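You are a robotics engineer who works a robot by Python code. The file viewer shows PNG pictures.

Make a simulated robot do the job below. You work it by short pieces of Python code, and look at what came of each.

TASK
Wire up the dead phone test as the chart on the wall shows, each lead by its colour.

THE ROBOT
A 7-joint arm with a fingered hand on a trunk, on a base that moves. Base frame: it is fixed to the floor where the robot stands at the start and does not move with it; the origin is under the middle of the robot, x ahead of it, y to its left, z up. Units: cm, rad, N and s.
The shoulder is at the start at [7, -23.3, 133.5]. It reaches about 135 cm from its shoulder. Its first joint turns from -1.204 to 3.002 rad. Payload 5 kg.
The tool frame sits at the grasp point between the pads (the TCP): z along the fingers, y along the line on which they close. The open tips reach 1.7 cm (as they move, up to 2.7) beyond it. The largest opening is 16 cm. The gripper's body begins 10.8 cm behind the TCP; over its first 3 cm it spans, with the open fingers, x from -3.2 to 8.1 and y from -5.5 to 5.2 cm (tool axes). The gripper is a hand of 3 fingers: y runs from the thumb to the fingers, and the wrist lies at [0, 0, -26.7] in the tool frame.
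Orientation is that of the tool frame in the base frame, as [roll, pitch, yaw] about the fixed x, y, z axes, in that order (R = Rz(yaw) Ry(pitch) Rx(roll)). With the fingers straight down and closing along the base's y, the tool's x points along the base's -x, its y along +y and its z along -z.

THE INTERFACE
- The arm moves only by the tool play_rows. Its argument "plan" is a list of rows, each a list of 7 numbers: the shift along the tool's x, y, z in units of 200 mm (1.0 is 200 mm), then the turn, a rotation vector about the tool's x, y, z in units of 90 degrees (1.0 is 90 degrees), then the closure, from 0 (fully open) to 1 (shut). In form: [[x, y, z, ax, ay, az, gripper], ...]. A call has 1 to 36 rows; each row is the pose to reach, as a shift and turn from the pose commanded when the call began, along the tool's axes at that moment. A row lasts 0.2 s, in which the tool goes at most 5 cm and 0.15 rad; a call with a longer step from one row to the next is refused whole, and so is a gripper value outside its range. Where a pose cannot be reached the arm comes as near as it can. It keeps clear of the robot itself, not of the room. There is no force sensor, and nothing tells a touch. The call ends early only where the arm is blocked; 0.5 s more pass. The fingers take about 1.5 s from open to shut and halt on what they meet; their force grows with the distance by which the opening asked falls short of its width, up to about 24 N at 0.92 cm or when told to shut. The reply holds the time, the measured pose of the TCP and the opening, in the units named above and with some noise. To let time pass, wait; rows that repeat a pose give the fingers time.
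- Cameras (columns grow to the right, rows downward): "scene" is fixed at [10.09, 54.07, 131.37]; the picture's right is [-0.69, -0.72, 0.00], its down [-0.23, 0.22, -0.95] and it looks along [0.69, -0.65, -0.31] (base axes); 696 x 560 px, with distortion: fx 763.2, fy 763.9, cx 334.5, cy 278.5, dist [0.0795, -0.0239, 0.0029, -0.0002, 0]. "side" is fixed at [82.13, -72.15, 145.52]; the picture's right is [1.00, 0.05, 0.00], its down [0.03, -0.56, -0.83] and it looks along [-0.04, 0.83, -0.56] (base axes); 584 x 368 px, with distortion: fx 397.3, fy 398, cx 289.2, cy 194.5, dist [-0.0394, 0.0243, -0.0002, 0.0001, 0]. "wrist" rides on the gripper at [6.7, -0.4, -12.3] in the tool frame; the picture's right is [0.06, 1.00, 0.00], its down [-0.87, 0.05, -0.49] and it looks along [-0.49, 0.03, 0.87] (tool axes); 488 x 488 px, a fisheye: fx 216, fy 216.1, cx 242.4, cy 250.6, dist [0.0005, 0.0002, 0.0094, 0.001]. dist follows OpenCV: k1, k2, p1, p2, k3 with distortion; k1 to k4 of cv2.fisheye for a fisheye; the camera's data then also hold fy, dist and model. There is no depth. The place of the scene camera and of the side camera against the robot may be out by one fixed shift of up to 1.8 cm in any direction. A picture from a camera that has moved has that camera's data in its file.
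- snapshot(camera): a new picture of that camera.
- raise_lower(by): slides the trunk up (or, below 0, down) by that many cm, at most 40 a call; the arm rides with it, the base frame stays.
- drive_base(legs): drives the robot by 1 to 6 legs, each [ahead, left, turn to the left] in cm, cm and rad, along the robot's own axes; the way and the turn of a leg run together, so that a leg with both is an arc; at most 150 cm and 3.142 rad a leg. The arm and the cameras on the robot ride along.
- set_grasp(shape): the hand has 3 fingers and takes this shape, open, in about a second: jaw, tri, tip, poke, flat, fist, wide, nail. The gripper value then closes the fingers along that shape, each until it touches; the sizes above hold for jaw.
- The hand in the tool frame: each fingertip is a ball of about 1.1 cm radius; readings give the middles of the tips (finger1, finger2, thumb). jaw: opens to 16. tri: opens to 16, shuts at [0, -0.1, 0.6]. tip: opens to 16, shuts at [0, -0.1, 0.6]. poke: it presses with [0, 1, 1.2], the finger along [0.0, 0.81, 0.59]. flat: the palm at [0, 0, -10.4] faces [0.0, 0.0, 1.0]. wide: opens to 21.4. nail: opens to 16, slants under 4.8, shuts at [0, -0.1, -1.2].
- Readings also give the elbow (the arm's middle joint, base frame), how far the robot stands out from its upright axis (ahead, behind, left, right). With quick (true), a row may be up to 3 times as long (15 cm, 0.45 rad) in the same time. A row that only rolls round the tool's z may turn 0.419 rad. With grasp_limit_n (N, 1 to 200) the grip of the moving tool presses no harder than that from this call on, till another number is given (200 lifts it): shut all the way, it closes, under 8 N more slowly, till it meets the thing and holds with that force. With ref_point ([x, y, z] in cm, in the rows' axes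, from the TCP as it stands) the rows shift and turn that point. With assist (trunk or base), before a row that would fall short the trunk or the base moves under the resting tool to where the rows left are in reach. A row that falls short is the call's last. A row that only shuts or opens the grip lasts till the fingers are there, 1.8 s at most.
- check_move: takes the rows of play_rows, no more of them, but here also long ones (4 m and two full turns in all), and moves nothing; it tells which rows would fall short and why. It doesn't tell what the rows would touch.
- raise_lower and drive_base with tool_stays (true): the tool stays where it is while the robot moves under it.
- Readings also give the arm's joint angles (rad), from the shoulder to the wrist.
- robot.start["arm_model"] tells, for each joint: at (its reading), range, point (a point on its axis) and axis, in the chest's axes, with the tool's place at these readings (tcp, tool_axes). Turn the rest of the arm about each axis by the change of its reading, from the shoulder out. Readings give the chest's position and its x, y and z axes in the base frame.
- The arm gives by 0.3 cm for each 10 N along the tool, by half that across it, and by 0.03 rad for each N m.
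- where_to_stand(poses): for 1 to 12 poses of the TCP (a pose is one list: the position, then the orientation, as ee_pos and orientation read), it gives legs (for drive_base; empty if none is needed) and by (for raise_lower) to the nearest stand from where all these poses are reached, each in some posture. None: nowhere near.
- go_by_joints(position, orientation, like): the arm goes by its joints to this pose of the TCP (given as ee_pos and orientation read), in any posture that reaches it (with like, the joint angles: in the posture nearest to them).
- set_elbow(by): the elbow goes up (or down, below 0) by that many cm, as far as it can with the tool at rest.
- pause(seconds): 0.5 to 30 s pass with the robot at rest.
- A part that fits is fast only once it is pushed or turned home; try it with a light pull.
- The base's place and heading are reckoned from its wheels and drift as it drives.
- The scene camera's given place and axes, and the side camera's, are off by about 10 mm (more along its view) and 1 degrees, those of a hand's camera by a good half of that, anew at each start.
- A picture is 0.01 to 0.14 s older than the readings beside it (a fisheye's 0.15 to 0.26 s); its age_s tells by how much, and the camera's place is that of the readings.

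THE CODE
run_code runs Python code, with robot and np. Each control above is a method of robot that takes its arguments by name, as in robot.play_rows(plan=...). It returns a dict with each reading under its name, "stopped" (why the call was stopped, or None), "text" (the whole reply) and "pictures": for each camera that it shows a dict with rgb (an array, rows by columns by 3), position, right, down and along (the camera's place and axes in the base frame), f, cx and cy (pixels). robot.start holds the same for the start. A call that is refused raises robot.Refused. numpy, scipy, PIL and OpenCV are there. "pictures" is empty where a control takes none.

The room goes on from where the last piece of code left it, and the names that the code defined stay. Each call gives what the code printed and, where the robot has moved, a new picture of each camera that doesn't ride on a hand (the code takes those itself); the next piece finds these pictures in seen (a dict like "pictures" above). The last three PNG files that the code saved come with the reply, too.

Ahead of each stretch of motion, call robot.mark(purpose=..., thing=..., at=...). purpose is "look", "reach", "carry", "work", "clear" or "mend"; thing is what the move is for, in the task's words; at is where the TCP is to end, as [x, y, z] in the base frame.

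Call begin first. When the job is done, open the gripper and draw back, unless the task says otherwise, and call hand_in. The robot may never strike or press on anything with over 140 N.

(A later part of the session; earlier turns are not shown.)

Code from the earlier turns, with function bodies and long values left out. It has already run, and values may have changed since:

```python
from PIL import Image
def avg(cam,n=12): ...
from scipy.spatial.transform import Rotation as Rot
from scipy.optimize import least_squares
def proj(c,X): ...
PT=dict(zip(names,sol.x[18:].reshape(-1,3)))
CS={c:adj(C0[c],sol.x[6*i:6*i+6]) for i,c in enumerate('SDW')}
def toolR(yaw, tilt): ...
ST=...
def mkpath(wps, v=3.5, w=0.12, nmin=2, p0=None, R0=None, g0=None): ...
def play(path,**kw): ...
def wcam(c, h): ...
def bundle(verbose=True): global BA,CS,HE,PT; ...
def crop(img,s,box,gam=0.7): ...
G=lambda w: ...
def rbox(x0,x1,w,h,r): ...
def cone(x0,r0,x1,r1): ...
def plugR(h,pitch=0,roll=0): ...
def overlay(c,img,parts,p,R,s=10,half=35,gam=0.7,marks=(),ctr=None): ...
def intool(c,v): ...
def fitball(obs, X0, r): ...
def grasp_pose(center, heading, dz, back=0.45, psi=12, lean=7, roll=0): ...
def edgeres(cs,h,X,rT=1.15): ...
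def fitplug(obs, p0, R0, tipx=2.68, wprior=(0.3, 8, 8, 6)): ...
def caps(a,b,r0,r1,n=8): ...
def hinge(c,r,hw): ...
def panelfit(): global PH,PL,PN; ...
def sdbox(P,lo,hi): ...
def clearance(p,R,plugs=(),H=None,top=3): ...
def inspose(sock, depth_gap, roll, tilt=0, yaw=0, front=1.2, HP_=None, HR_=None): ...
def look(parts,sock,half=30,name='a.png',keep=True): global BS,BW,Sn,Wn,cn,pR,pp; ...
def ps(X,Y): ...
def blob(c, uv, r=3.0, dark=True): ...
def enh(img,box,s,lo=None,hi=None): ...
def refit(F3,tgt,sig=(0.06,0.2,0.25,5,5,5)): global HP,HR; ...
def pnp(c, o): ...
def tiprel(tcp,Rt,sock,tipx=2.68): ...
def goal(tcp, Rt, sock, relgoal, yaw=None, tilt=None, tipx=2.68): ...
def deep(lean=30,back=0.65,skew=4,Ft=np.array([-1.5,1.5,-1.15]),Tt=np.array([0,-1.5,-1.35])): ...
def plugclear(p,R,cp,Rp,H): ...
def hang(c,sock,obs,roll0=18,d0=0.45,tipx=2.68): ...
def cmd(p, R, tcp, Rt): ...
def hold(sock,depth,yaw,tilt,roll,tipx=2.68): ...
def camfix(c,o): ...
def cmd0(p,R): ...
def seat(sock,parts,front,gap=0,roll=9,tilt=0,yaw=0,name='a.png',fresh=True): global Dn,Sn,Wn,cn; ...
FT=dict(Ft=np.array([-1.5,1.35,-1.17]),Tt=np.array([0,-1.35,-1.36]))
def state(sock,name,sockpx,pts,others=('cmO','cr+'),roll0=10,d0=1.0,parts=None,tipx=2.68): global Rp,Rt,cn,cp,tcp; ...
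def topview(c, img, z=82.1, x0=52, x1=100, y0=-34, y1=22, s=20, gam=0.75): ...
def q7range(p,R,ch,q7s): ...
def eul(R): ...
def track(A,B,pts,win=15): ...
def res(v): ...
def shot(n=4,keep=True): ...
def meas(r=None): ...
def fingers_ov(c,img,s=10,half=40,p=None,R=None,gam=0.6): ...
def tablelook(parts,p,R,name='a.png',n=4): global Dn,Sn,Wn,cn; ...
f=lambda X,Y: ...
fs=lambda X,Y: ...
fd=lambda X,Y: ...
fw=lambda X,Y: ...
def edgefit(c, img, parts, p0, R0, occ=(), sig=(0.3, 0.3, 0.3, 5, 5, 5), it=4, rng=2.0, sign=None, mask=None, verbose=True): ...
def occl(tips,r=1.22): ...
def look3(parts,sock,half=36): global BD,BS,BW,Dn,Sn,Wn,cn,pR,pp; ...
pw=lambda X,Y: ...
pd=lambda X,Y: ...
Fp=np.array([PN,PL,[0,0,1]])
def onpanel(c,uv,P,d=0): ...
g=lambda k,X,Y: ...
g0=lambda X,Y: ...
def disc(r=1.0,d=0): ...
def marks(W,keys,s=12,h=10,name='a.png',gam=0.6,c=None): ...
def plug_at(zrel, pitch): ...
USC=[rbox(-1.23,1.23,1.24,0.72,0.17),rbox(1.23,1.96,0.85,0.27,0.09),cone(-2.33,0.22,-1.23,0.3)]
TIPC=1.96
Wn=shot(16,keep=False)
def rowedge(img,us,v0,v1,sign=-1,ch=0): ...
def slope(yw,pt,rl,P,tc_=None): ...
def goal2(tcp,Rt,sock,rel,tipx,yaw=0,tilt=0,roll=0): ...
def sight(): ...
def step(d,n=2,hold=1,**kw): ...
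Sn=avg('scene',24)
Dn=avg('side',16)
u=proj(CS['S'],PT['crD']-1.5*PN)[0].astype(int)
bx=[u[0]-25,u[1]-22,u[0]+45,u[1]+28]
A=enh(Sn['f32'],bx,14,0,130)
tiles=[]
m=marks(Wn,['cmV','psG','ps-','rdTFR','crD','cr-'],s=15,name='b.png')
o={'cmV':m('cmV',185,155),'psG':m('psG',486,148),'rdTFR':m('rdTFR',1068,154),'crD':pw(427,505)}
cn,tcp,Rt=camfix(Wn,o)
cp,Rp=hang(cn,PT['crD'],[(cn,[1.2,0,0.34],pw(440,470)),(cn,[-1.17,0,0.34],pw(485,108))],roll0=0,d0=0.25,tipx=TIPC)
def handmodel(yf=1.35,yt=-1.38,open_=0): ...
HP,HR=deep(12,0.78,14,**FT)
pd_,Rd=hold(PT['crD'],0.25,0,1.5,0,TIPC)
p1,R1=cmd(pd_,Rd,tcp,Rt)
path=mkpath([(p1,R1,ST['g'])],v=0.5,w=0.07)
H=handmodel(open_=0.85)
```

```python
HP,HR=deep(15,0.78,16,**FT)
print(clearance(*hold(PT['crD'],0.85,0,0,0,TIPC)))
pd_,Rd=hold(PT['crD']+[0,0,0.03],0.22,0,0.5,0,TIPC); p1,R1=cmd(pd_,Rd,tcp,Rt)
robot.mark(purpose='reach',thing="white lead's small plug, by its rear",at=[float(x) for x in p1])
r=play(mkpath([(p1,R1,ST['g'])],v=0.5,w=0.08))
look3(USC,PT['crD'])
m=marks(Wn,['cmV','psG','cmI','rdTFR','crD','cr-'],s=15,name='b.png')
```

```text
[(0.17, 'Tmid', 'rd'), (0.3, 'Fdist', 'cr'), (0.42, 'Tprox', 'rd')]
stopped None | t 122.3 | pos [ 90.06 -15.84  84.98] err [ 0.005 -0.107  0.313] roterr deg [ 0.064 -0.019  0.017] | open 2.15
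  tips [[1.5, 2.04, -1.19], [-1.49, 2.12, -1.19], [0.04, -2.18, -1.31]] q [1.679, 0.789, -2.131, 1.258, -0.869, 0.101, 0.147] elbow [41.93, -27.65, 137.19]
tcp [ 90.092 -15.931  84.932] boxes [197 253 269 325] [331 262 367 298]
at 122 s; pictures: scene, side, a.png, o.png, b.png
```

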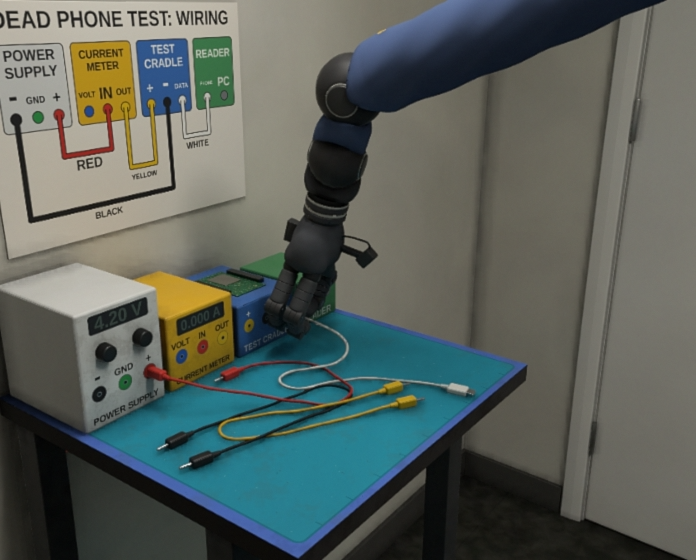

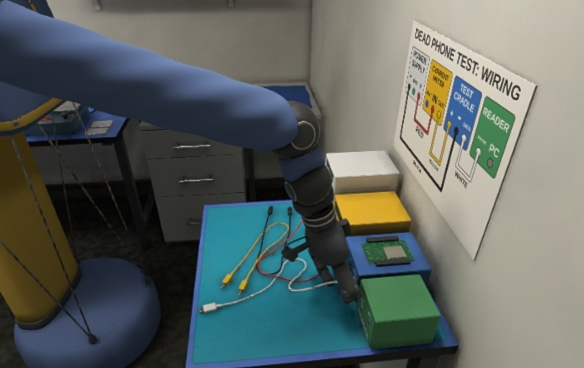

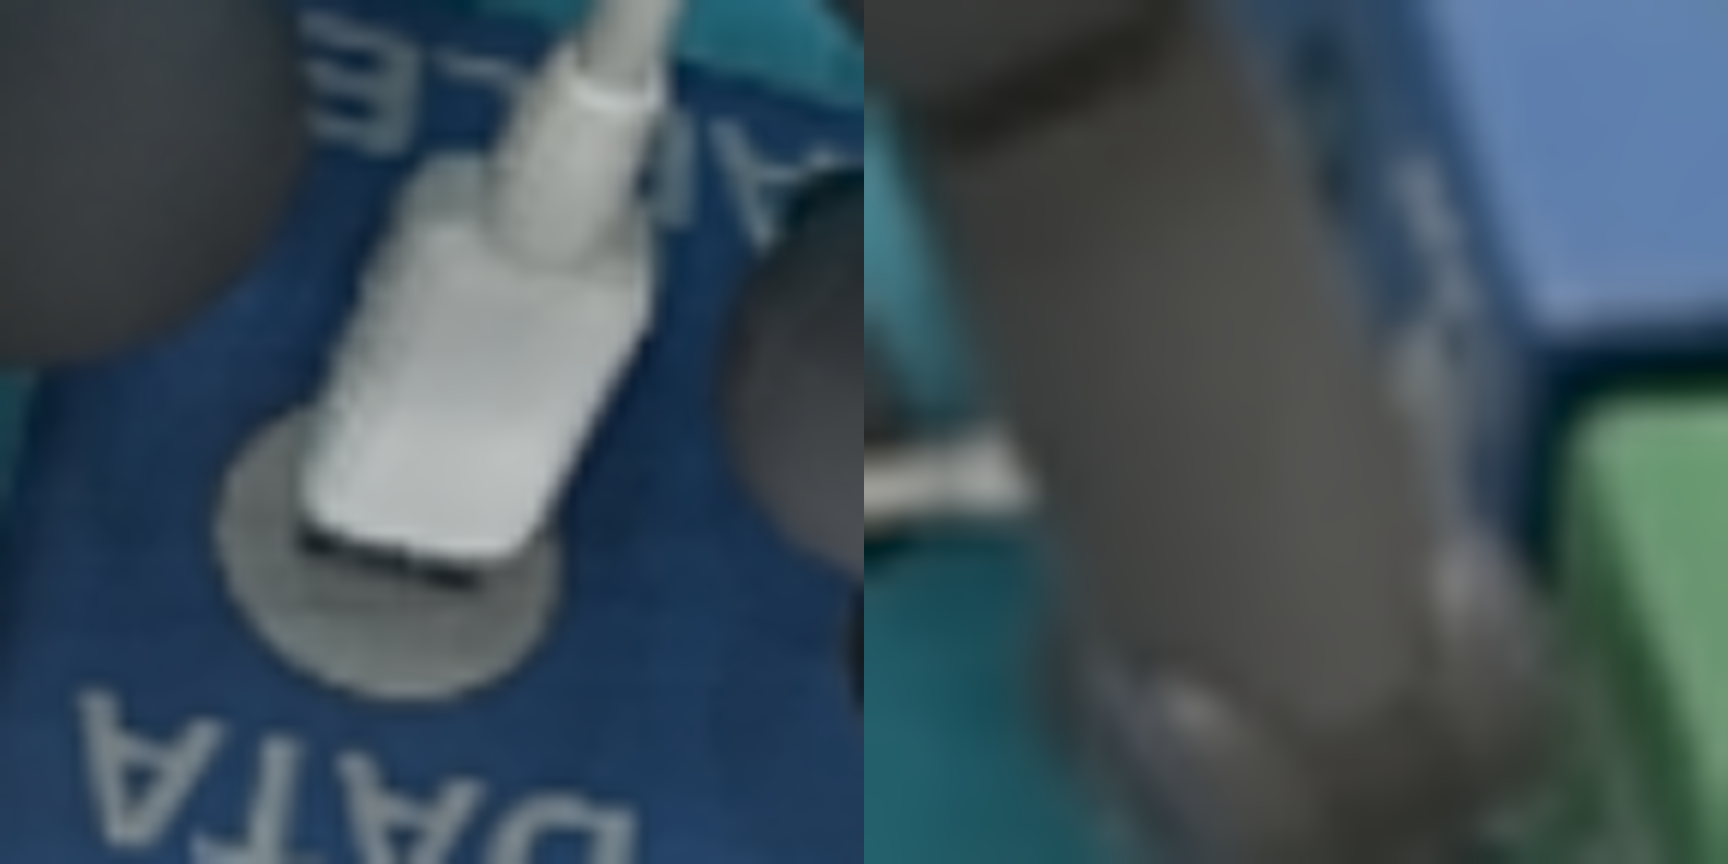

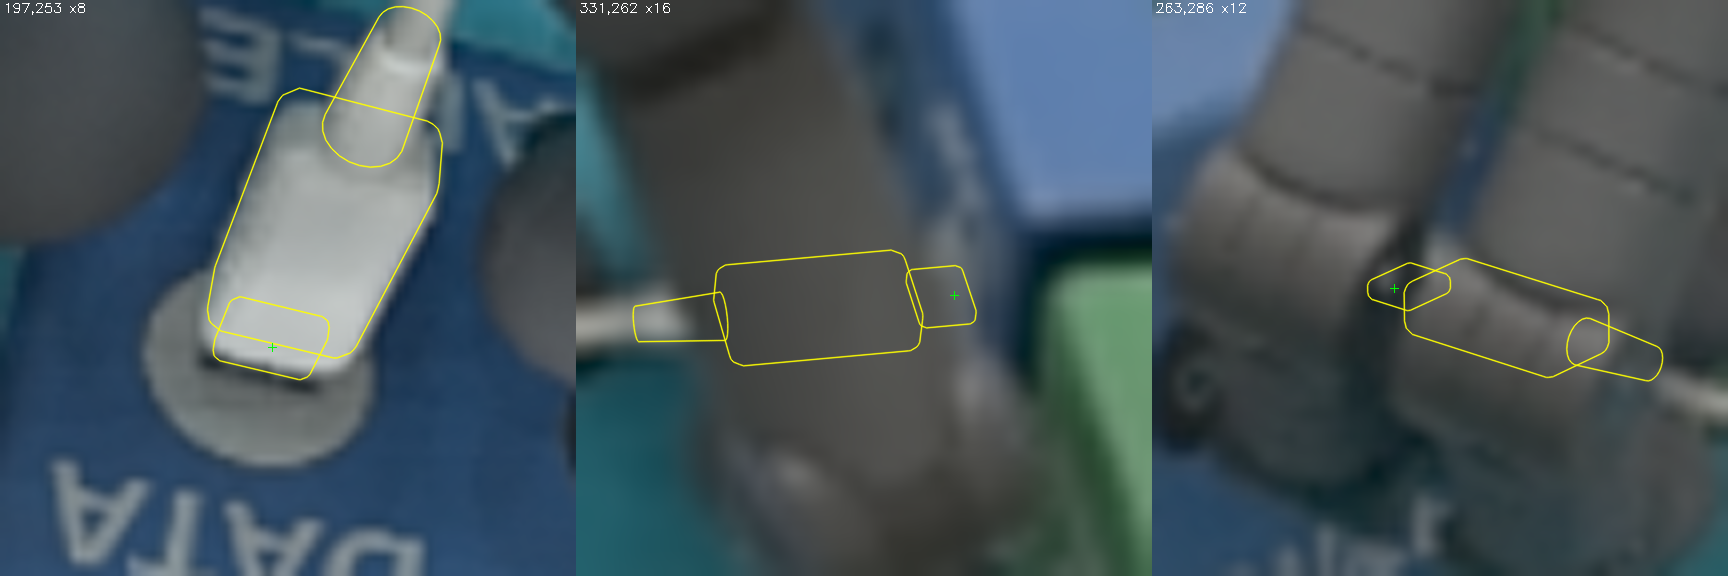

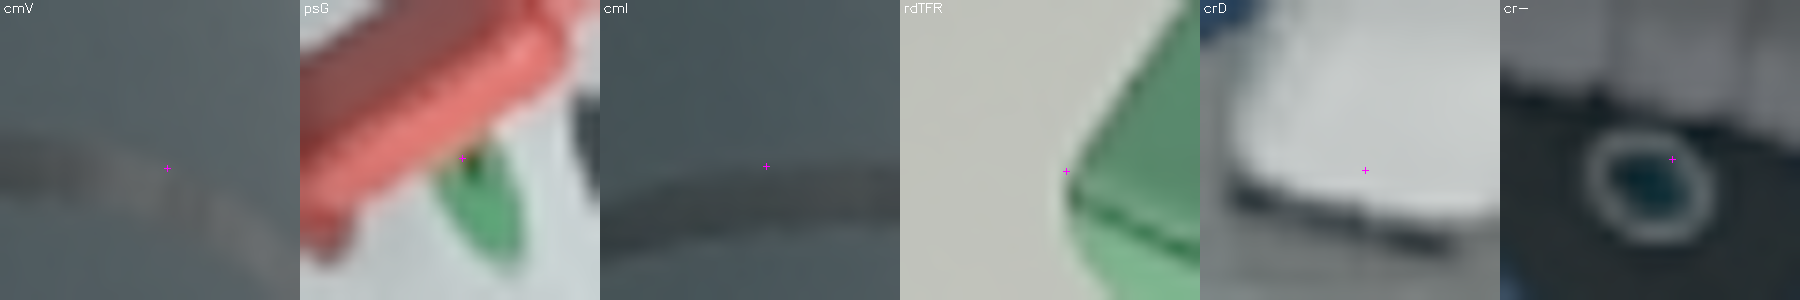

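```python
o={'cr-':m('cr-',1650,187),'psG':m('psG',472,166),'rdTFR':m('rdTFR',1070,194),'crD':pw(396,538)}
cn,tcp,Rt=camfix(Wn,o); print(tcp)
cp,Rp=hang(cn,PT['crD'],[(cn,[1.2,0,0.34],pw(412,555)),(cn,[-1.23,0,0.28],pw(535,268)),(cn,[-2.33,0,0.2],pw(607,95))],roll0=0,d0=0.25,tipx=TIPC)
print('tips in plug frame',[(Rp.T@(tcp+Rt@t-cp)).round(2) for t in Wn['tips']])
Image.fromarray(overlay(cn,Wn['f32'],USC,cp,Rp,12,36)).save('a.png')
```

```text
shift [-0.109  0.03  -0.074] res [ 1.5 -1.4 -1.7  0.8 -0.8  0.4 -0.1  0.2]
[ 89.983 -15.9    84.859]
depth,yaw,tilt,roll [ 0.413 -0.563  3.966 -6.18 ] [-0.3 -0.   0.4 -0.6 -0.3  0.4  0.5 -0.4]
tips in plug frame [array([-3.73,  1.44, -0.34]), array([-0.91,  2.17,  0.33]), array([-1.37, -2.35, -0.09])]
at 122 s; pictures: a.png
```

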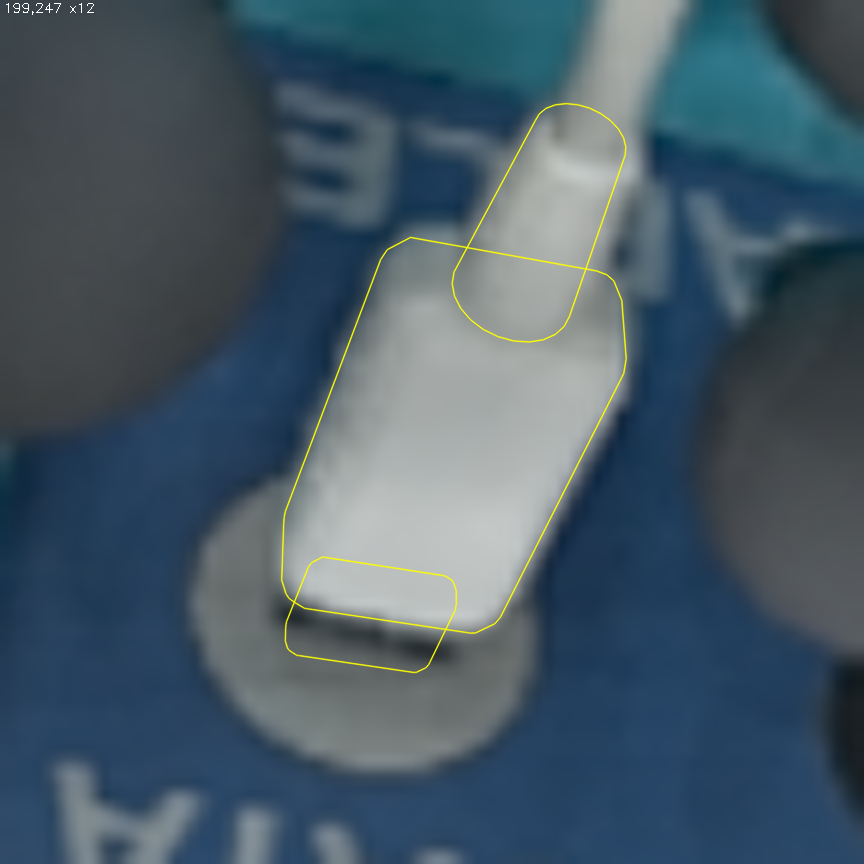

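```python
p1=ST['p']+Fp.T@np.array([0.27,0.03,-0.1])
r=play([(p1,ST['R'],G(1.7)),(p1,ST['R'],G(1.1)),(p1,ST['R'],G(0.6)),(p1,ST['R'],G(0.1)),(p1,ST['R'],G(0.1))],grasp_limit_n=22)
look3(USC,PT['crD'])
m=marks(Wn,['cmV','psG','cmI','rdTFR','crD','cr-'],s=15,name='b.png')
```

```text
stopped None | t 124.4 | pos [ 90.28 -15.8   84.87] err [-0.037 -0.138  0.303] roterr deg [ 0.086 -0.072 -0.097] | open 0.56
  tips [[1.47, 1.06, -1.31], [-1.56, 1.33, -1.15], [0.01, -1.41, -1.52]] q [1.674, 0.784, -2.129, 1.25, -0.866, 0.105, 0.147] elbow [42.28, -27.39, 137.23]
tcp [ 90.228 -15.969  84.837] boxes [197 253 269 325] [332 262 368 298]
at 124 s; pictures: scene, side, a.png, o.png, b.png
```

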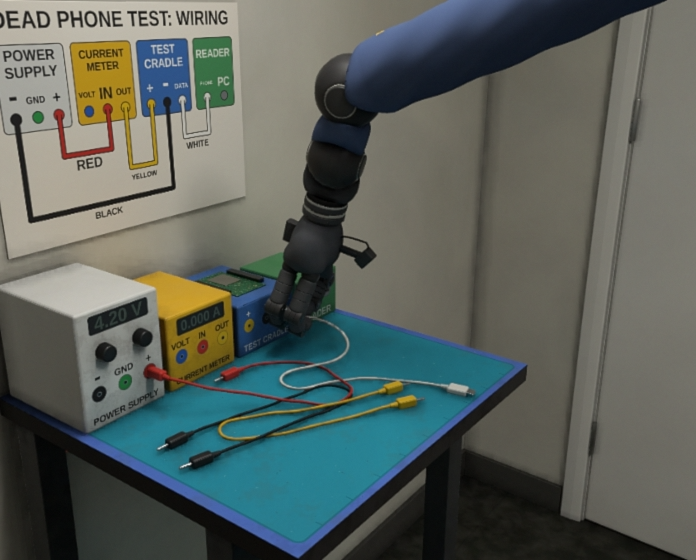

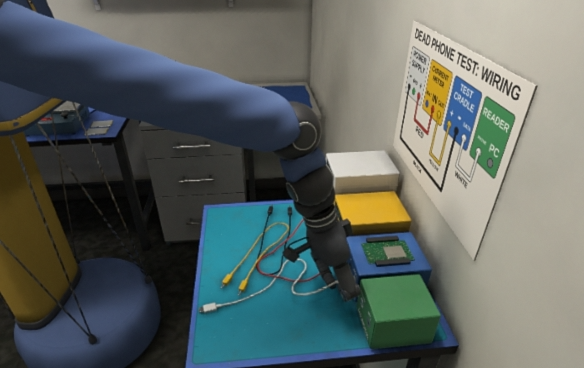

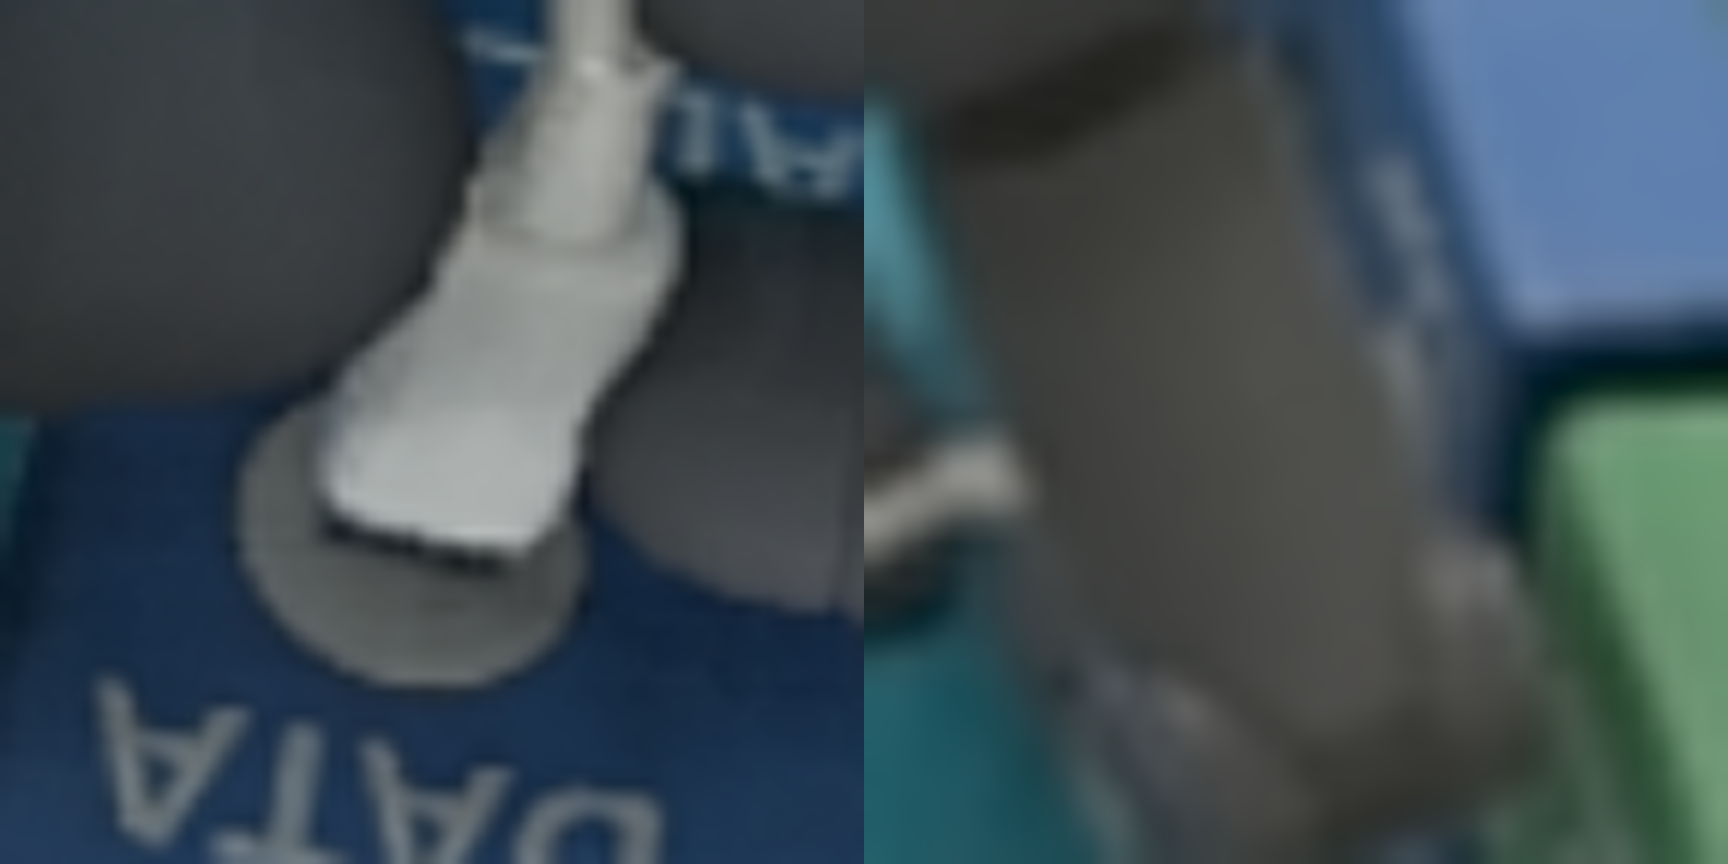

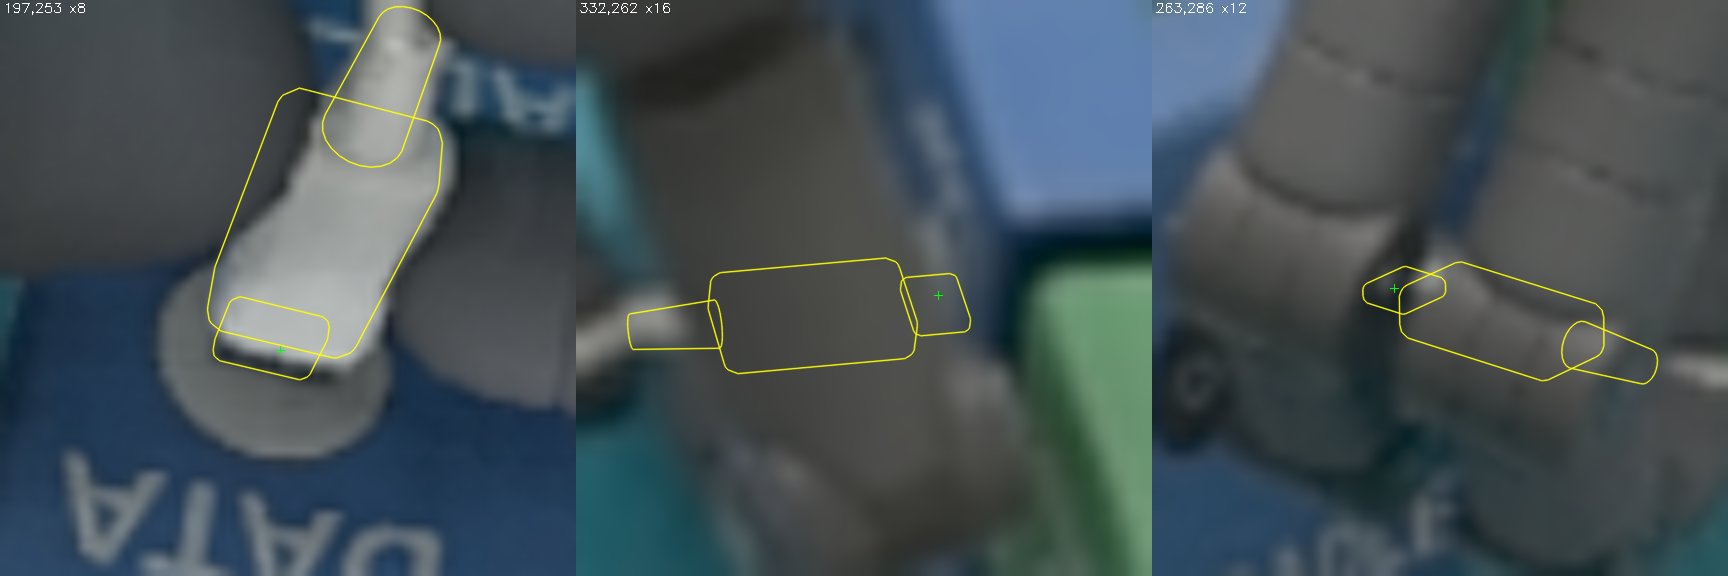

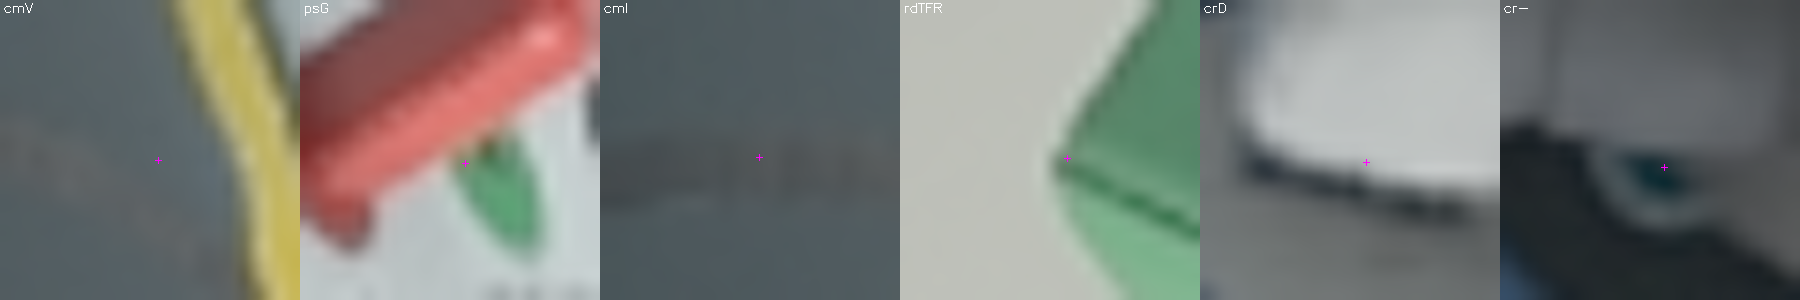

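```python
W_pre=Wn
robot.mark(purpose='work',thing="white lead's small plug into the cradle's DATA socket",at=[float(x) for x in ST['p']+0.7*PN])
r=step([0.7,0.0,0.0],4,g=G(0.05))
look3(USC,PT['crD'])
m=marks(Wn,['cmV','psG','cmI','rdTFR','crD','cr-'],s=15,name='b.png')
```

```text
stopped None | t 125.7 | pos [ 90.73 -15.85  84.79] err [-0.279 -0.294  0.223] roterr deg [ 0.181 -0.156 -0.082] | open 0.55
  tips [[1.47, 1.06, -1.31], [-1.56, 1.33, -1.15], [0.0, -1.29, -1.53]] q [1.669, 0.777, -2.128, 1.234, -0.864, 0.108, 0.141] elbow [42.62, -26.93, 136.66]
tcp [ 90.858 -15.759  84.793] boxes [198 250 270 322] [333 262 369 298]
at 126 s; pictures: scene, side, a.png, o.png, b.png
```

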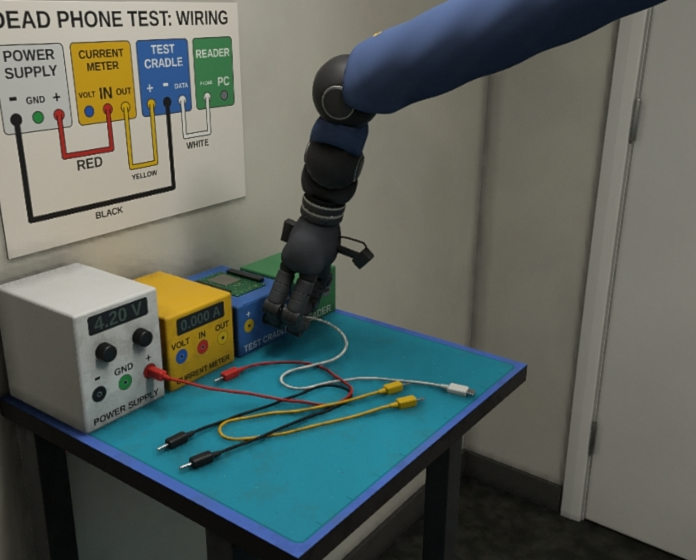

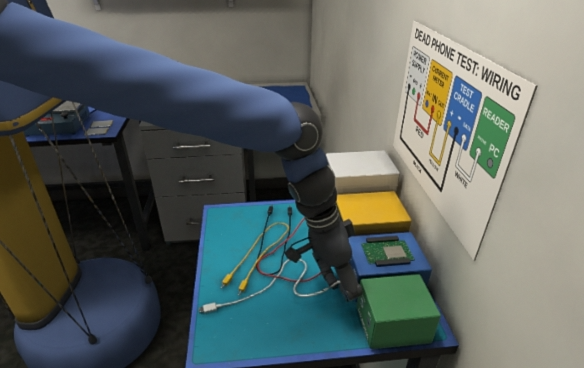

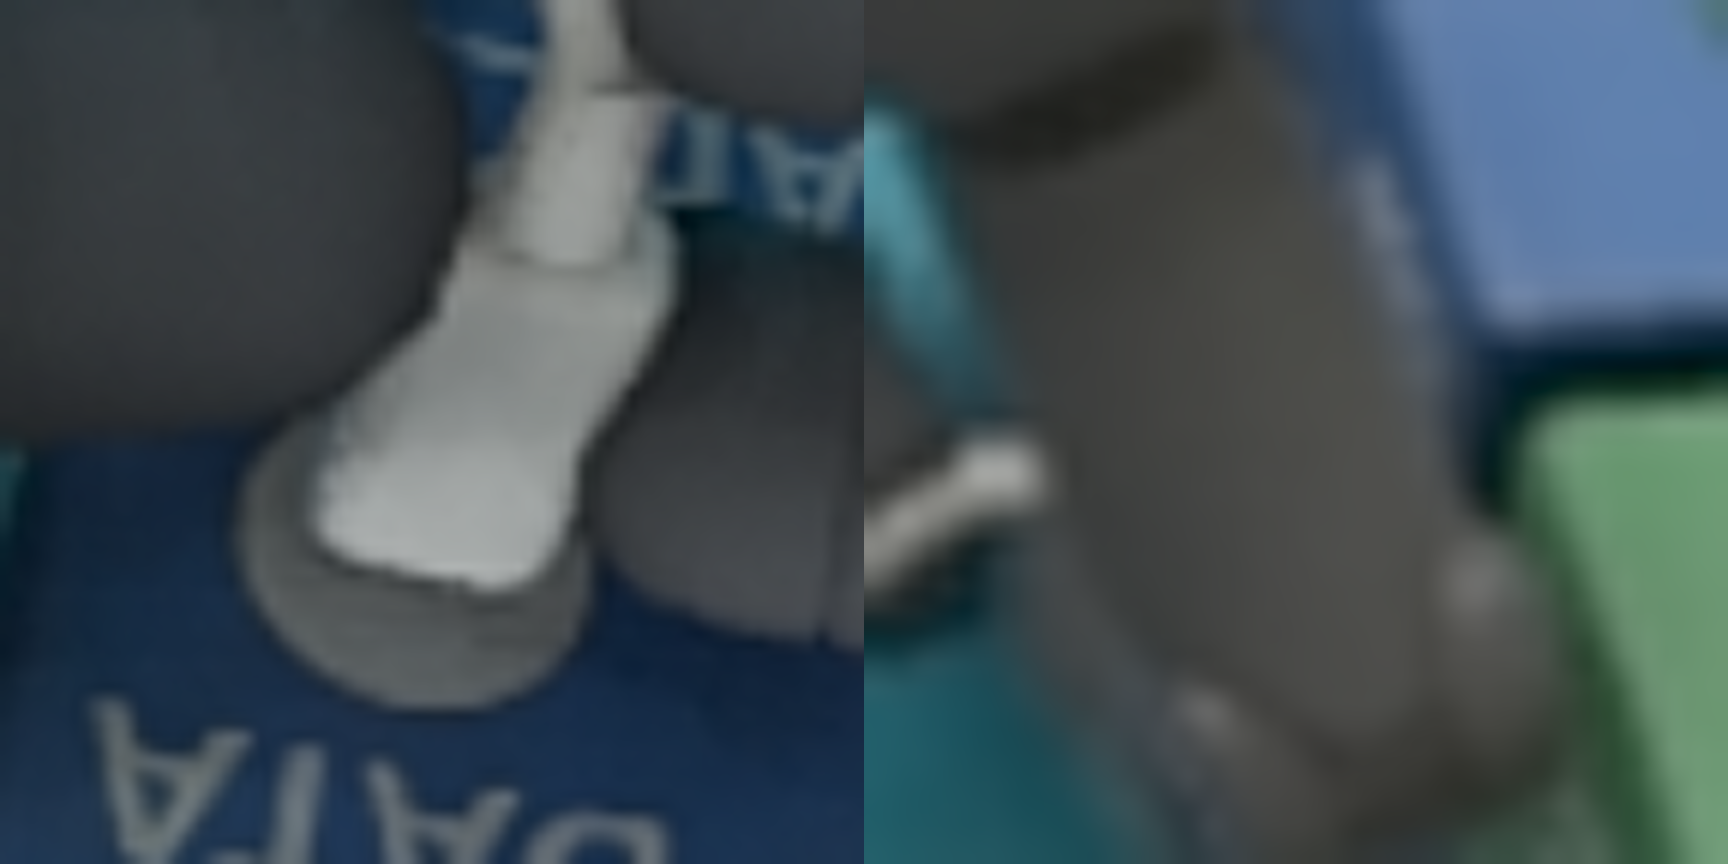

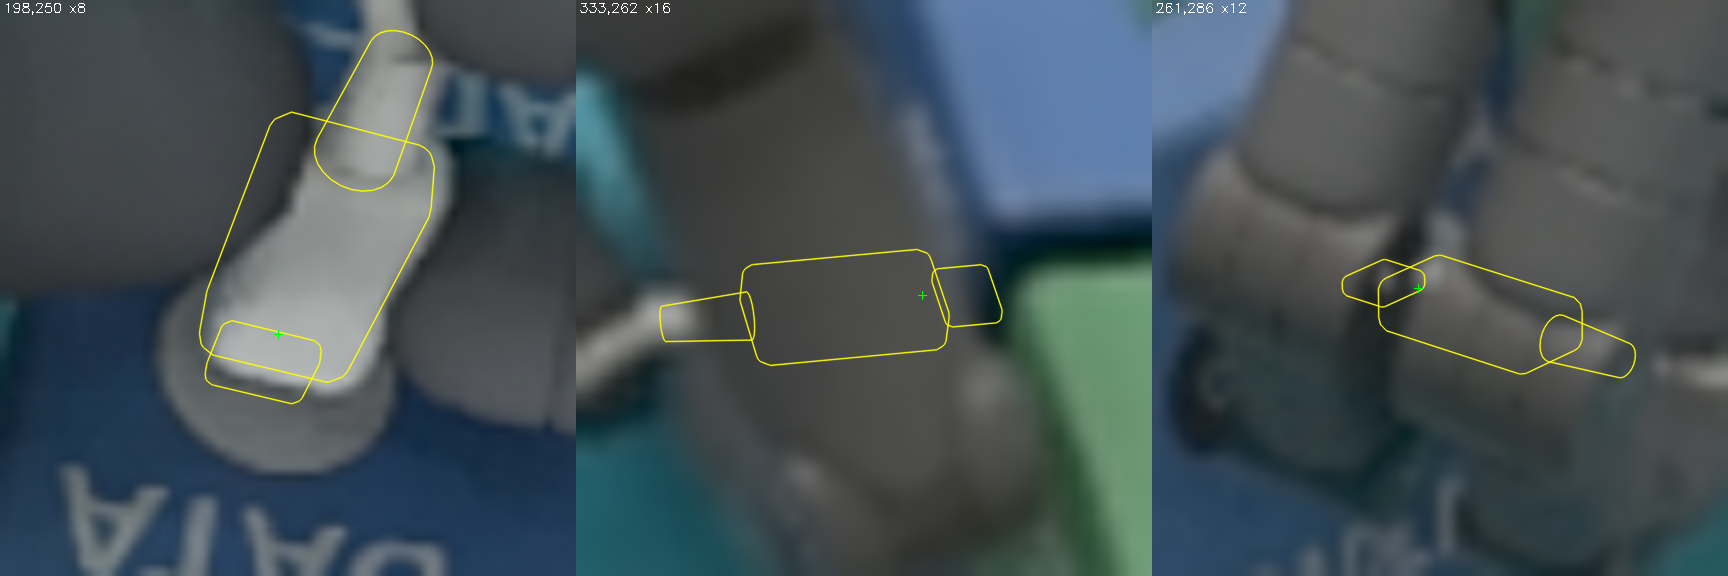

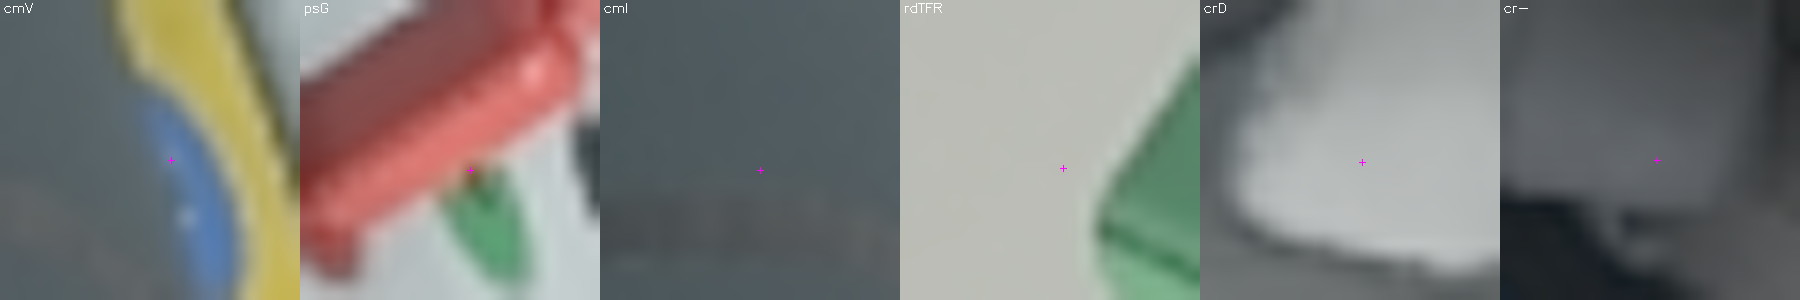

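```python
r=step([0.55,-0.06,0.0],3,g=1.0,grasp_limit_n=30)
look3(USC,PT['crD'])
```

```text
stopped None | t 126.7 | pos [ 90.81 -15.81  84.66] err [-0.752 -0.278  0.093] roterr deg [ 0.079 -0.199 -0.112] | open 0.6
  tips [[1.47, 1.06, -1.31], [-1.57, 1.45, -1.28], [0.0, -1.29, -1.53]] q [1.665, 0.771, -2.126, 1.225, -0.862, 0.112, 0.14] elbow [42.56, -26.78, 136.62]
tcp [ 90.778 -15.869  84.622] boxes [198 252 270 324] [333 262 369 298]
at 127 s; pictures: scene, side, a.png, o.png
```

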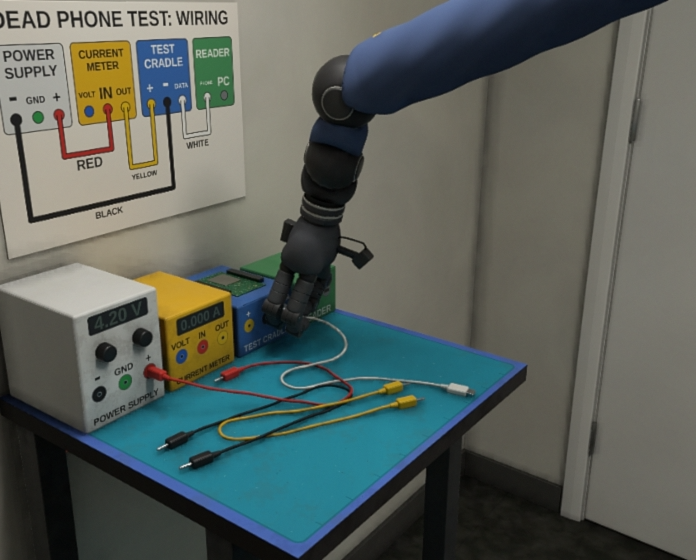

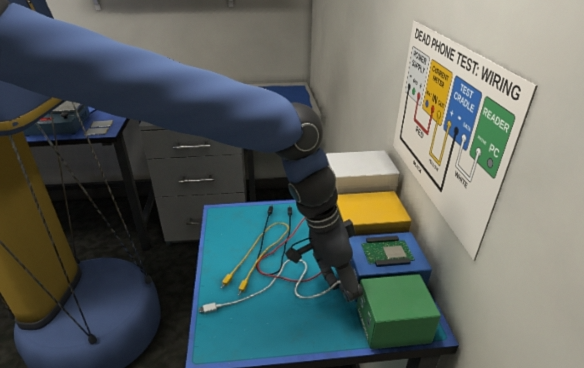

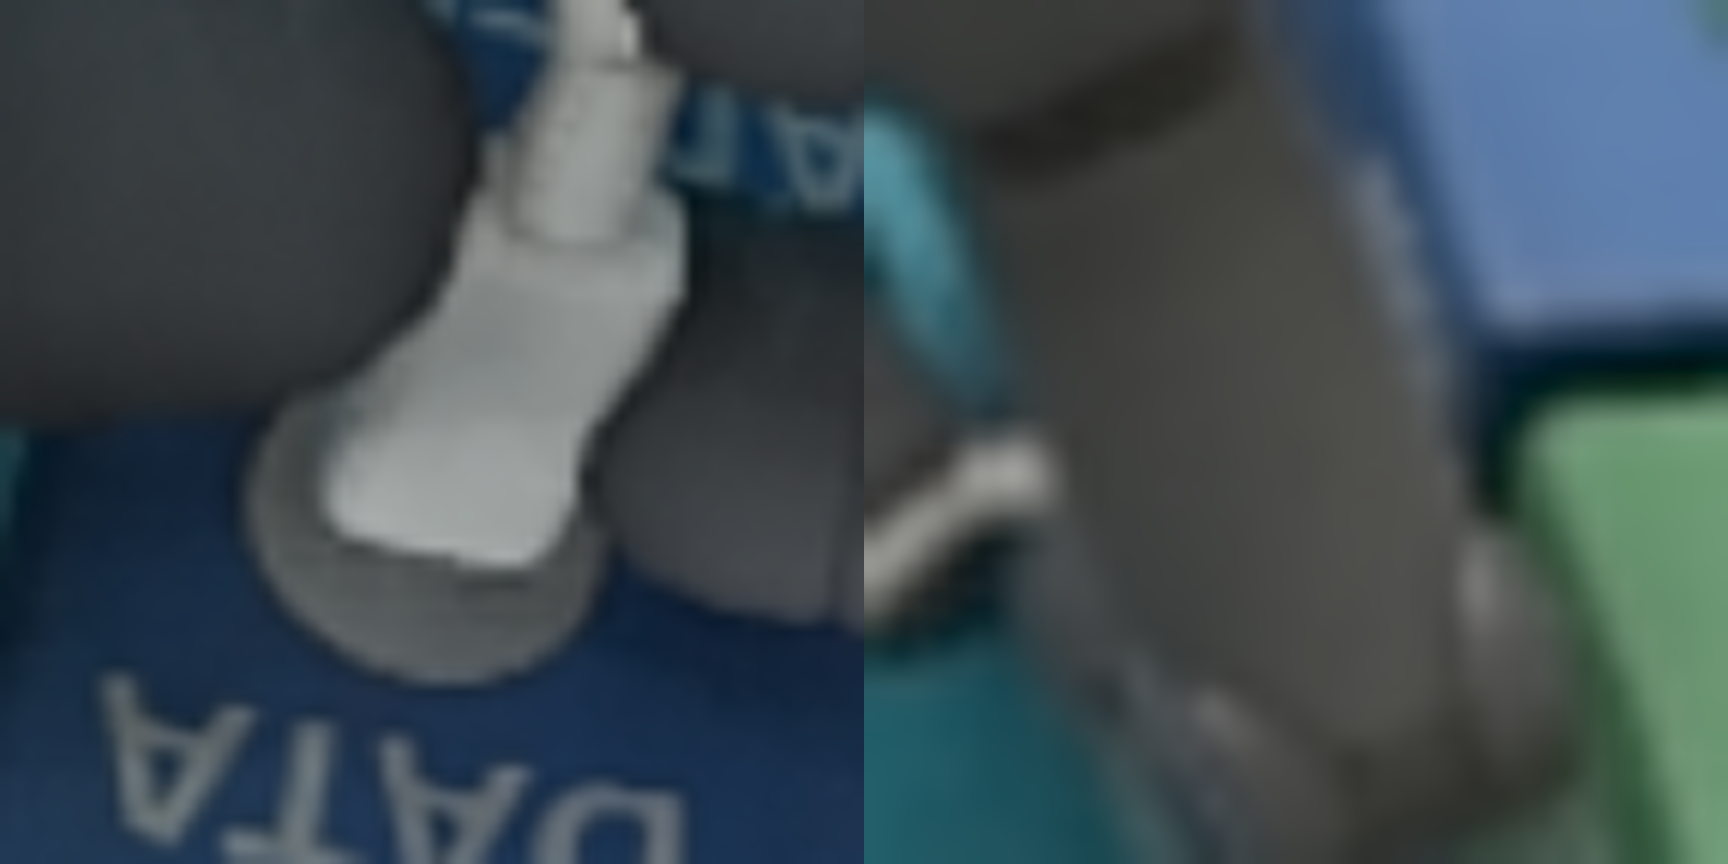

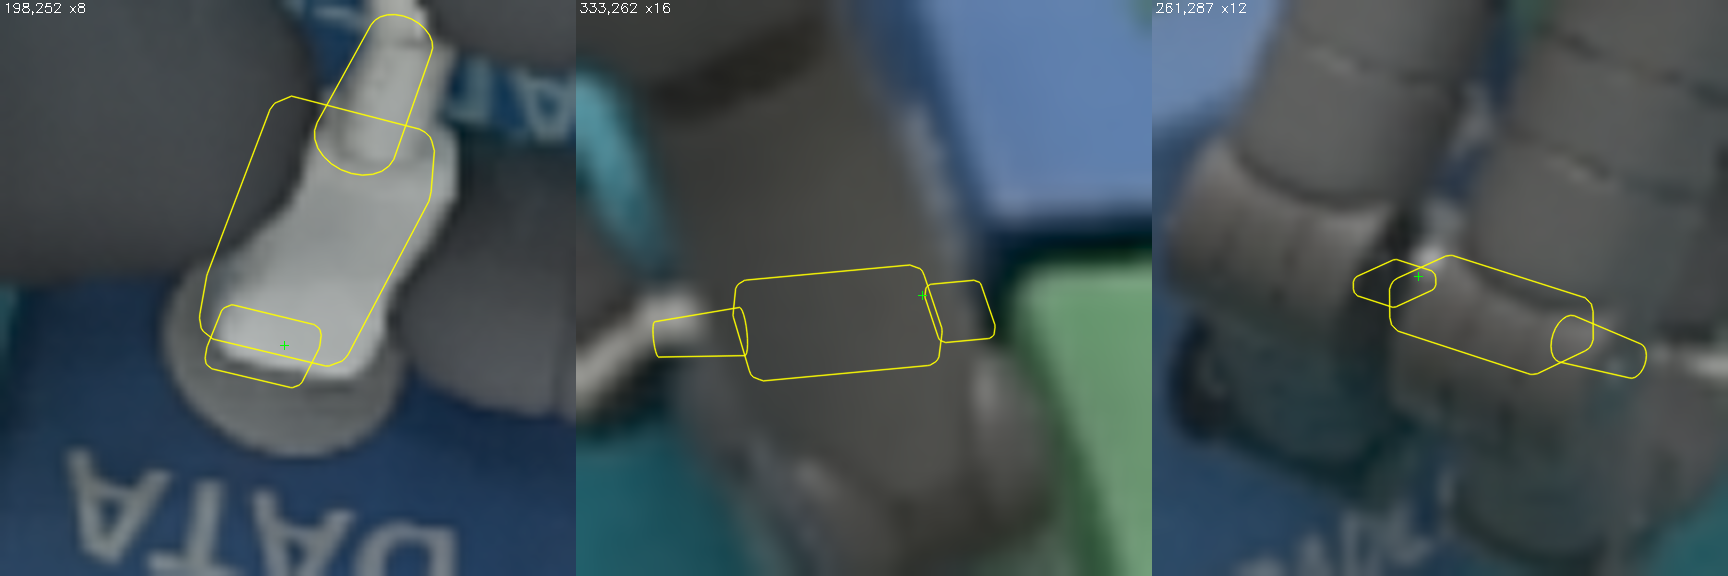

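```python
m=marks(Wn,['cmV','psG','cmI','rdTFR','crD','cr-'],s=15,name='b.png')
def disc_fit(W,c,sock,pts):
    # outline points of the white disc -> centre pixel
    u0=proj(c,sock)[0]
    def res(v): return [np.linalg.norm((Fp@(onpanel(c,u-v[:2],sock)-sock))[1:])-v[2] for u in pts]
    s=least_squares(res,[0,0,1.0]); return u0+s.x[:2],s.x[2],s.fun.round(2)
cn=wcam(Wn,HE)
uc,rr,rs=disc_fit(Wn,cn,PT['crD'],[pw(*p) for p in [(243,490),(275,410),(270,590),(340,655),(440,686),(530,665),(590,600),(607,550)]]); print(uc,rr,rs)
cn,tcp,Rt=camfix(Wn,{'crD':uc+[0,-0.6]}); print(tcp,clearance(tcp,Rt,top=5))
print([ (Fp@(tcp+Rt@t-PT['crD'])).round(2) for t in Wn['tips']])
cp,Rp=hang(cn,PT['crD'],[(cn,[1.2,0,0.36],pw(440,555)),(cn,[-1.23,0,0.3],pw(560,268))],roll0=0,d0=0.6,tipx=TIPC)
```

```text
[232.985 294.705] 0.9996179376173101 [-0.01  0.    0.    0.    0.01 -0.   -0.02  0.01]
shift [0.014 0.013 0.026] res [0.  0.1]
[ 90.792 -15.856  84.648] [(0.16, 'Tmid', 'rd'), (0.29, 'Fdist', 'cr'), (0.35, 'Tprox', 'rd'), (0.49, 'Tdist', 'rd'), (0.69, 'Fmid', 'cr')]
[array([-4.2 ,  0.42, -0.88]), array([-1.44,  1.51, -0.12]), array([-2.36, -1.52, -0.1 ])]
depth,yaw,tilt,roll [  0.609   1.161   0.846 -12.757] [-0.2 -0.1  0.   0.   0.  -0.9]
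at 127 s; pictures: b.png
```

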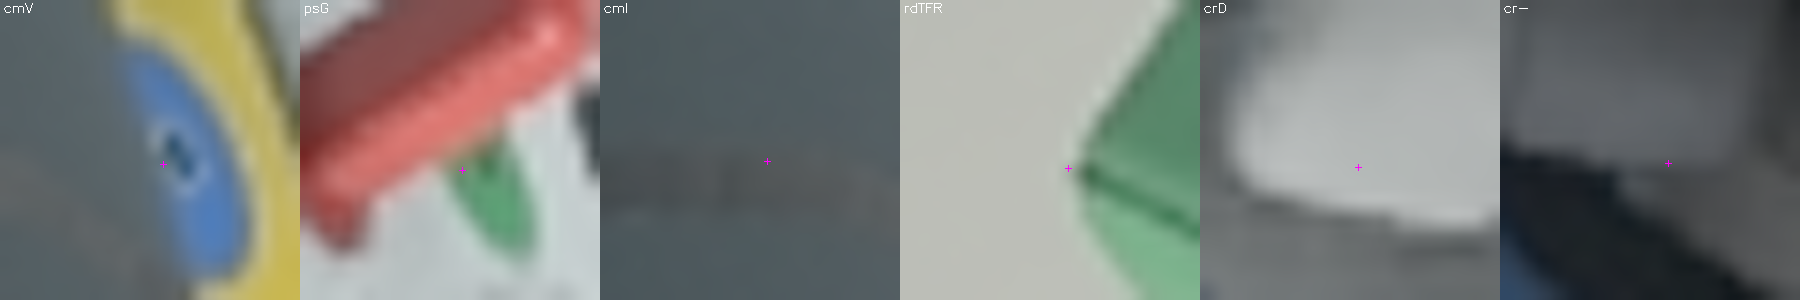

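```python
p0=ST['p'].copy(); W_home=Wn
robot.mark(purpose='work',thing="white lead's small plug, light pull",at=[float(x) for x in p0-0.95*PN])
r=play([(p0-0.4*PN,ST['R'],G(0.35)),(p0-0.75*PN,ST['R'],G(0.35)),(p0-0.95*PN+[0,0,0.05],ST['R'],G(0.35)),(p0-0.95*PN+[0,0,0.05],ST['R'],G(0.35))],grasp_limit_n=6)
W_pull=shot(4)
p1=ST['p']+Fp.T@np.array([-3.0,0,5.0]); R1=toolR(PH+5,8)
robot.mark(purpose='clear',thing="white lead's small plug",at=[float(x) for x in p1])
r=play([(ST['p'],ST['R'],G(2.6))]+mkpath([(ST['p']+Fp.T@np.array([-0.5,0.2,2.2]),ST['R'],G(2.6)),(p1,R1,G(2.6))],v=1.3,g0=G(2.6)),grasp_limit_n=18)
seat(PT['crD'],USC,1.23,gap=0.05,roll=0)
Image.fromarray(np.hstack([crop(c_['f32'],10,[205,255,265,315],0.8) for c_ in (W_pre,W_home,W_pull)])).save('b.png')
```

```text
stopped None | t 127.6 | pos [ 90.65 -15.77  84.9 ] err [ 0.027 -0.094  0.283] roterr deg [ 0.08  -0.199  0.06 ] | open 0.56
  tips [[1.55, 1.3, -1.16], [-1.5, 1.37, -1.27], [0.0, -1.4, -1.37]] q [1.67, 0.782, -2.122, 1.239, -0.867, 0.106, 0.141] elbow [42.18, -27.17, 136.74]
stopped None | t 130.1 | pos [ 87.59 -16.15  89.76] err [-0.067 -0.02   0.143] roterr deg [0.079 0.056 0.09 ] | open 2.52
  tips [[1.54, 2.3, -1.19], [-1.4, 2.37, -1.15], [0.0, -2.51, -1.36]] q [1.745, 0.766, -2.126, 1.223, -1.058, 0.223, 0.264] elbow [42.77, -26.49, 139.83]
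at 130 s; pictures: scene, side, a.png, b.png
```

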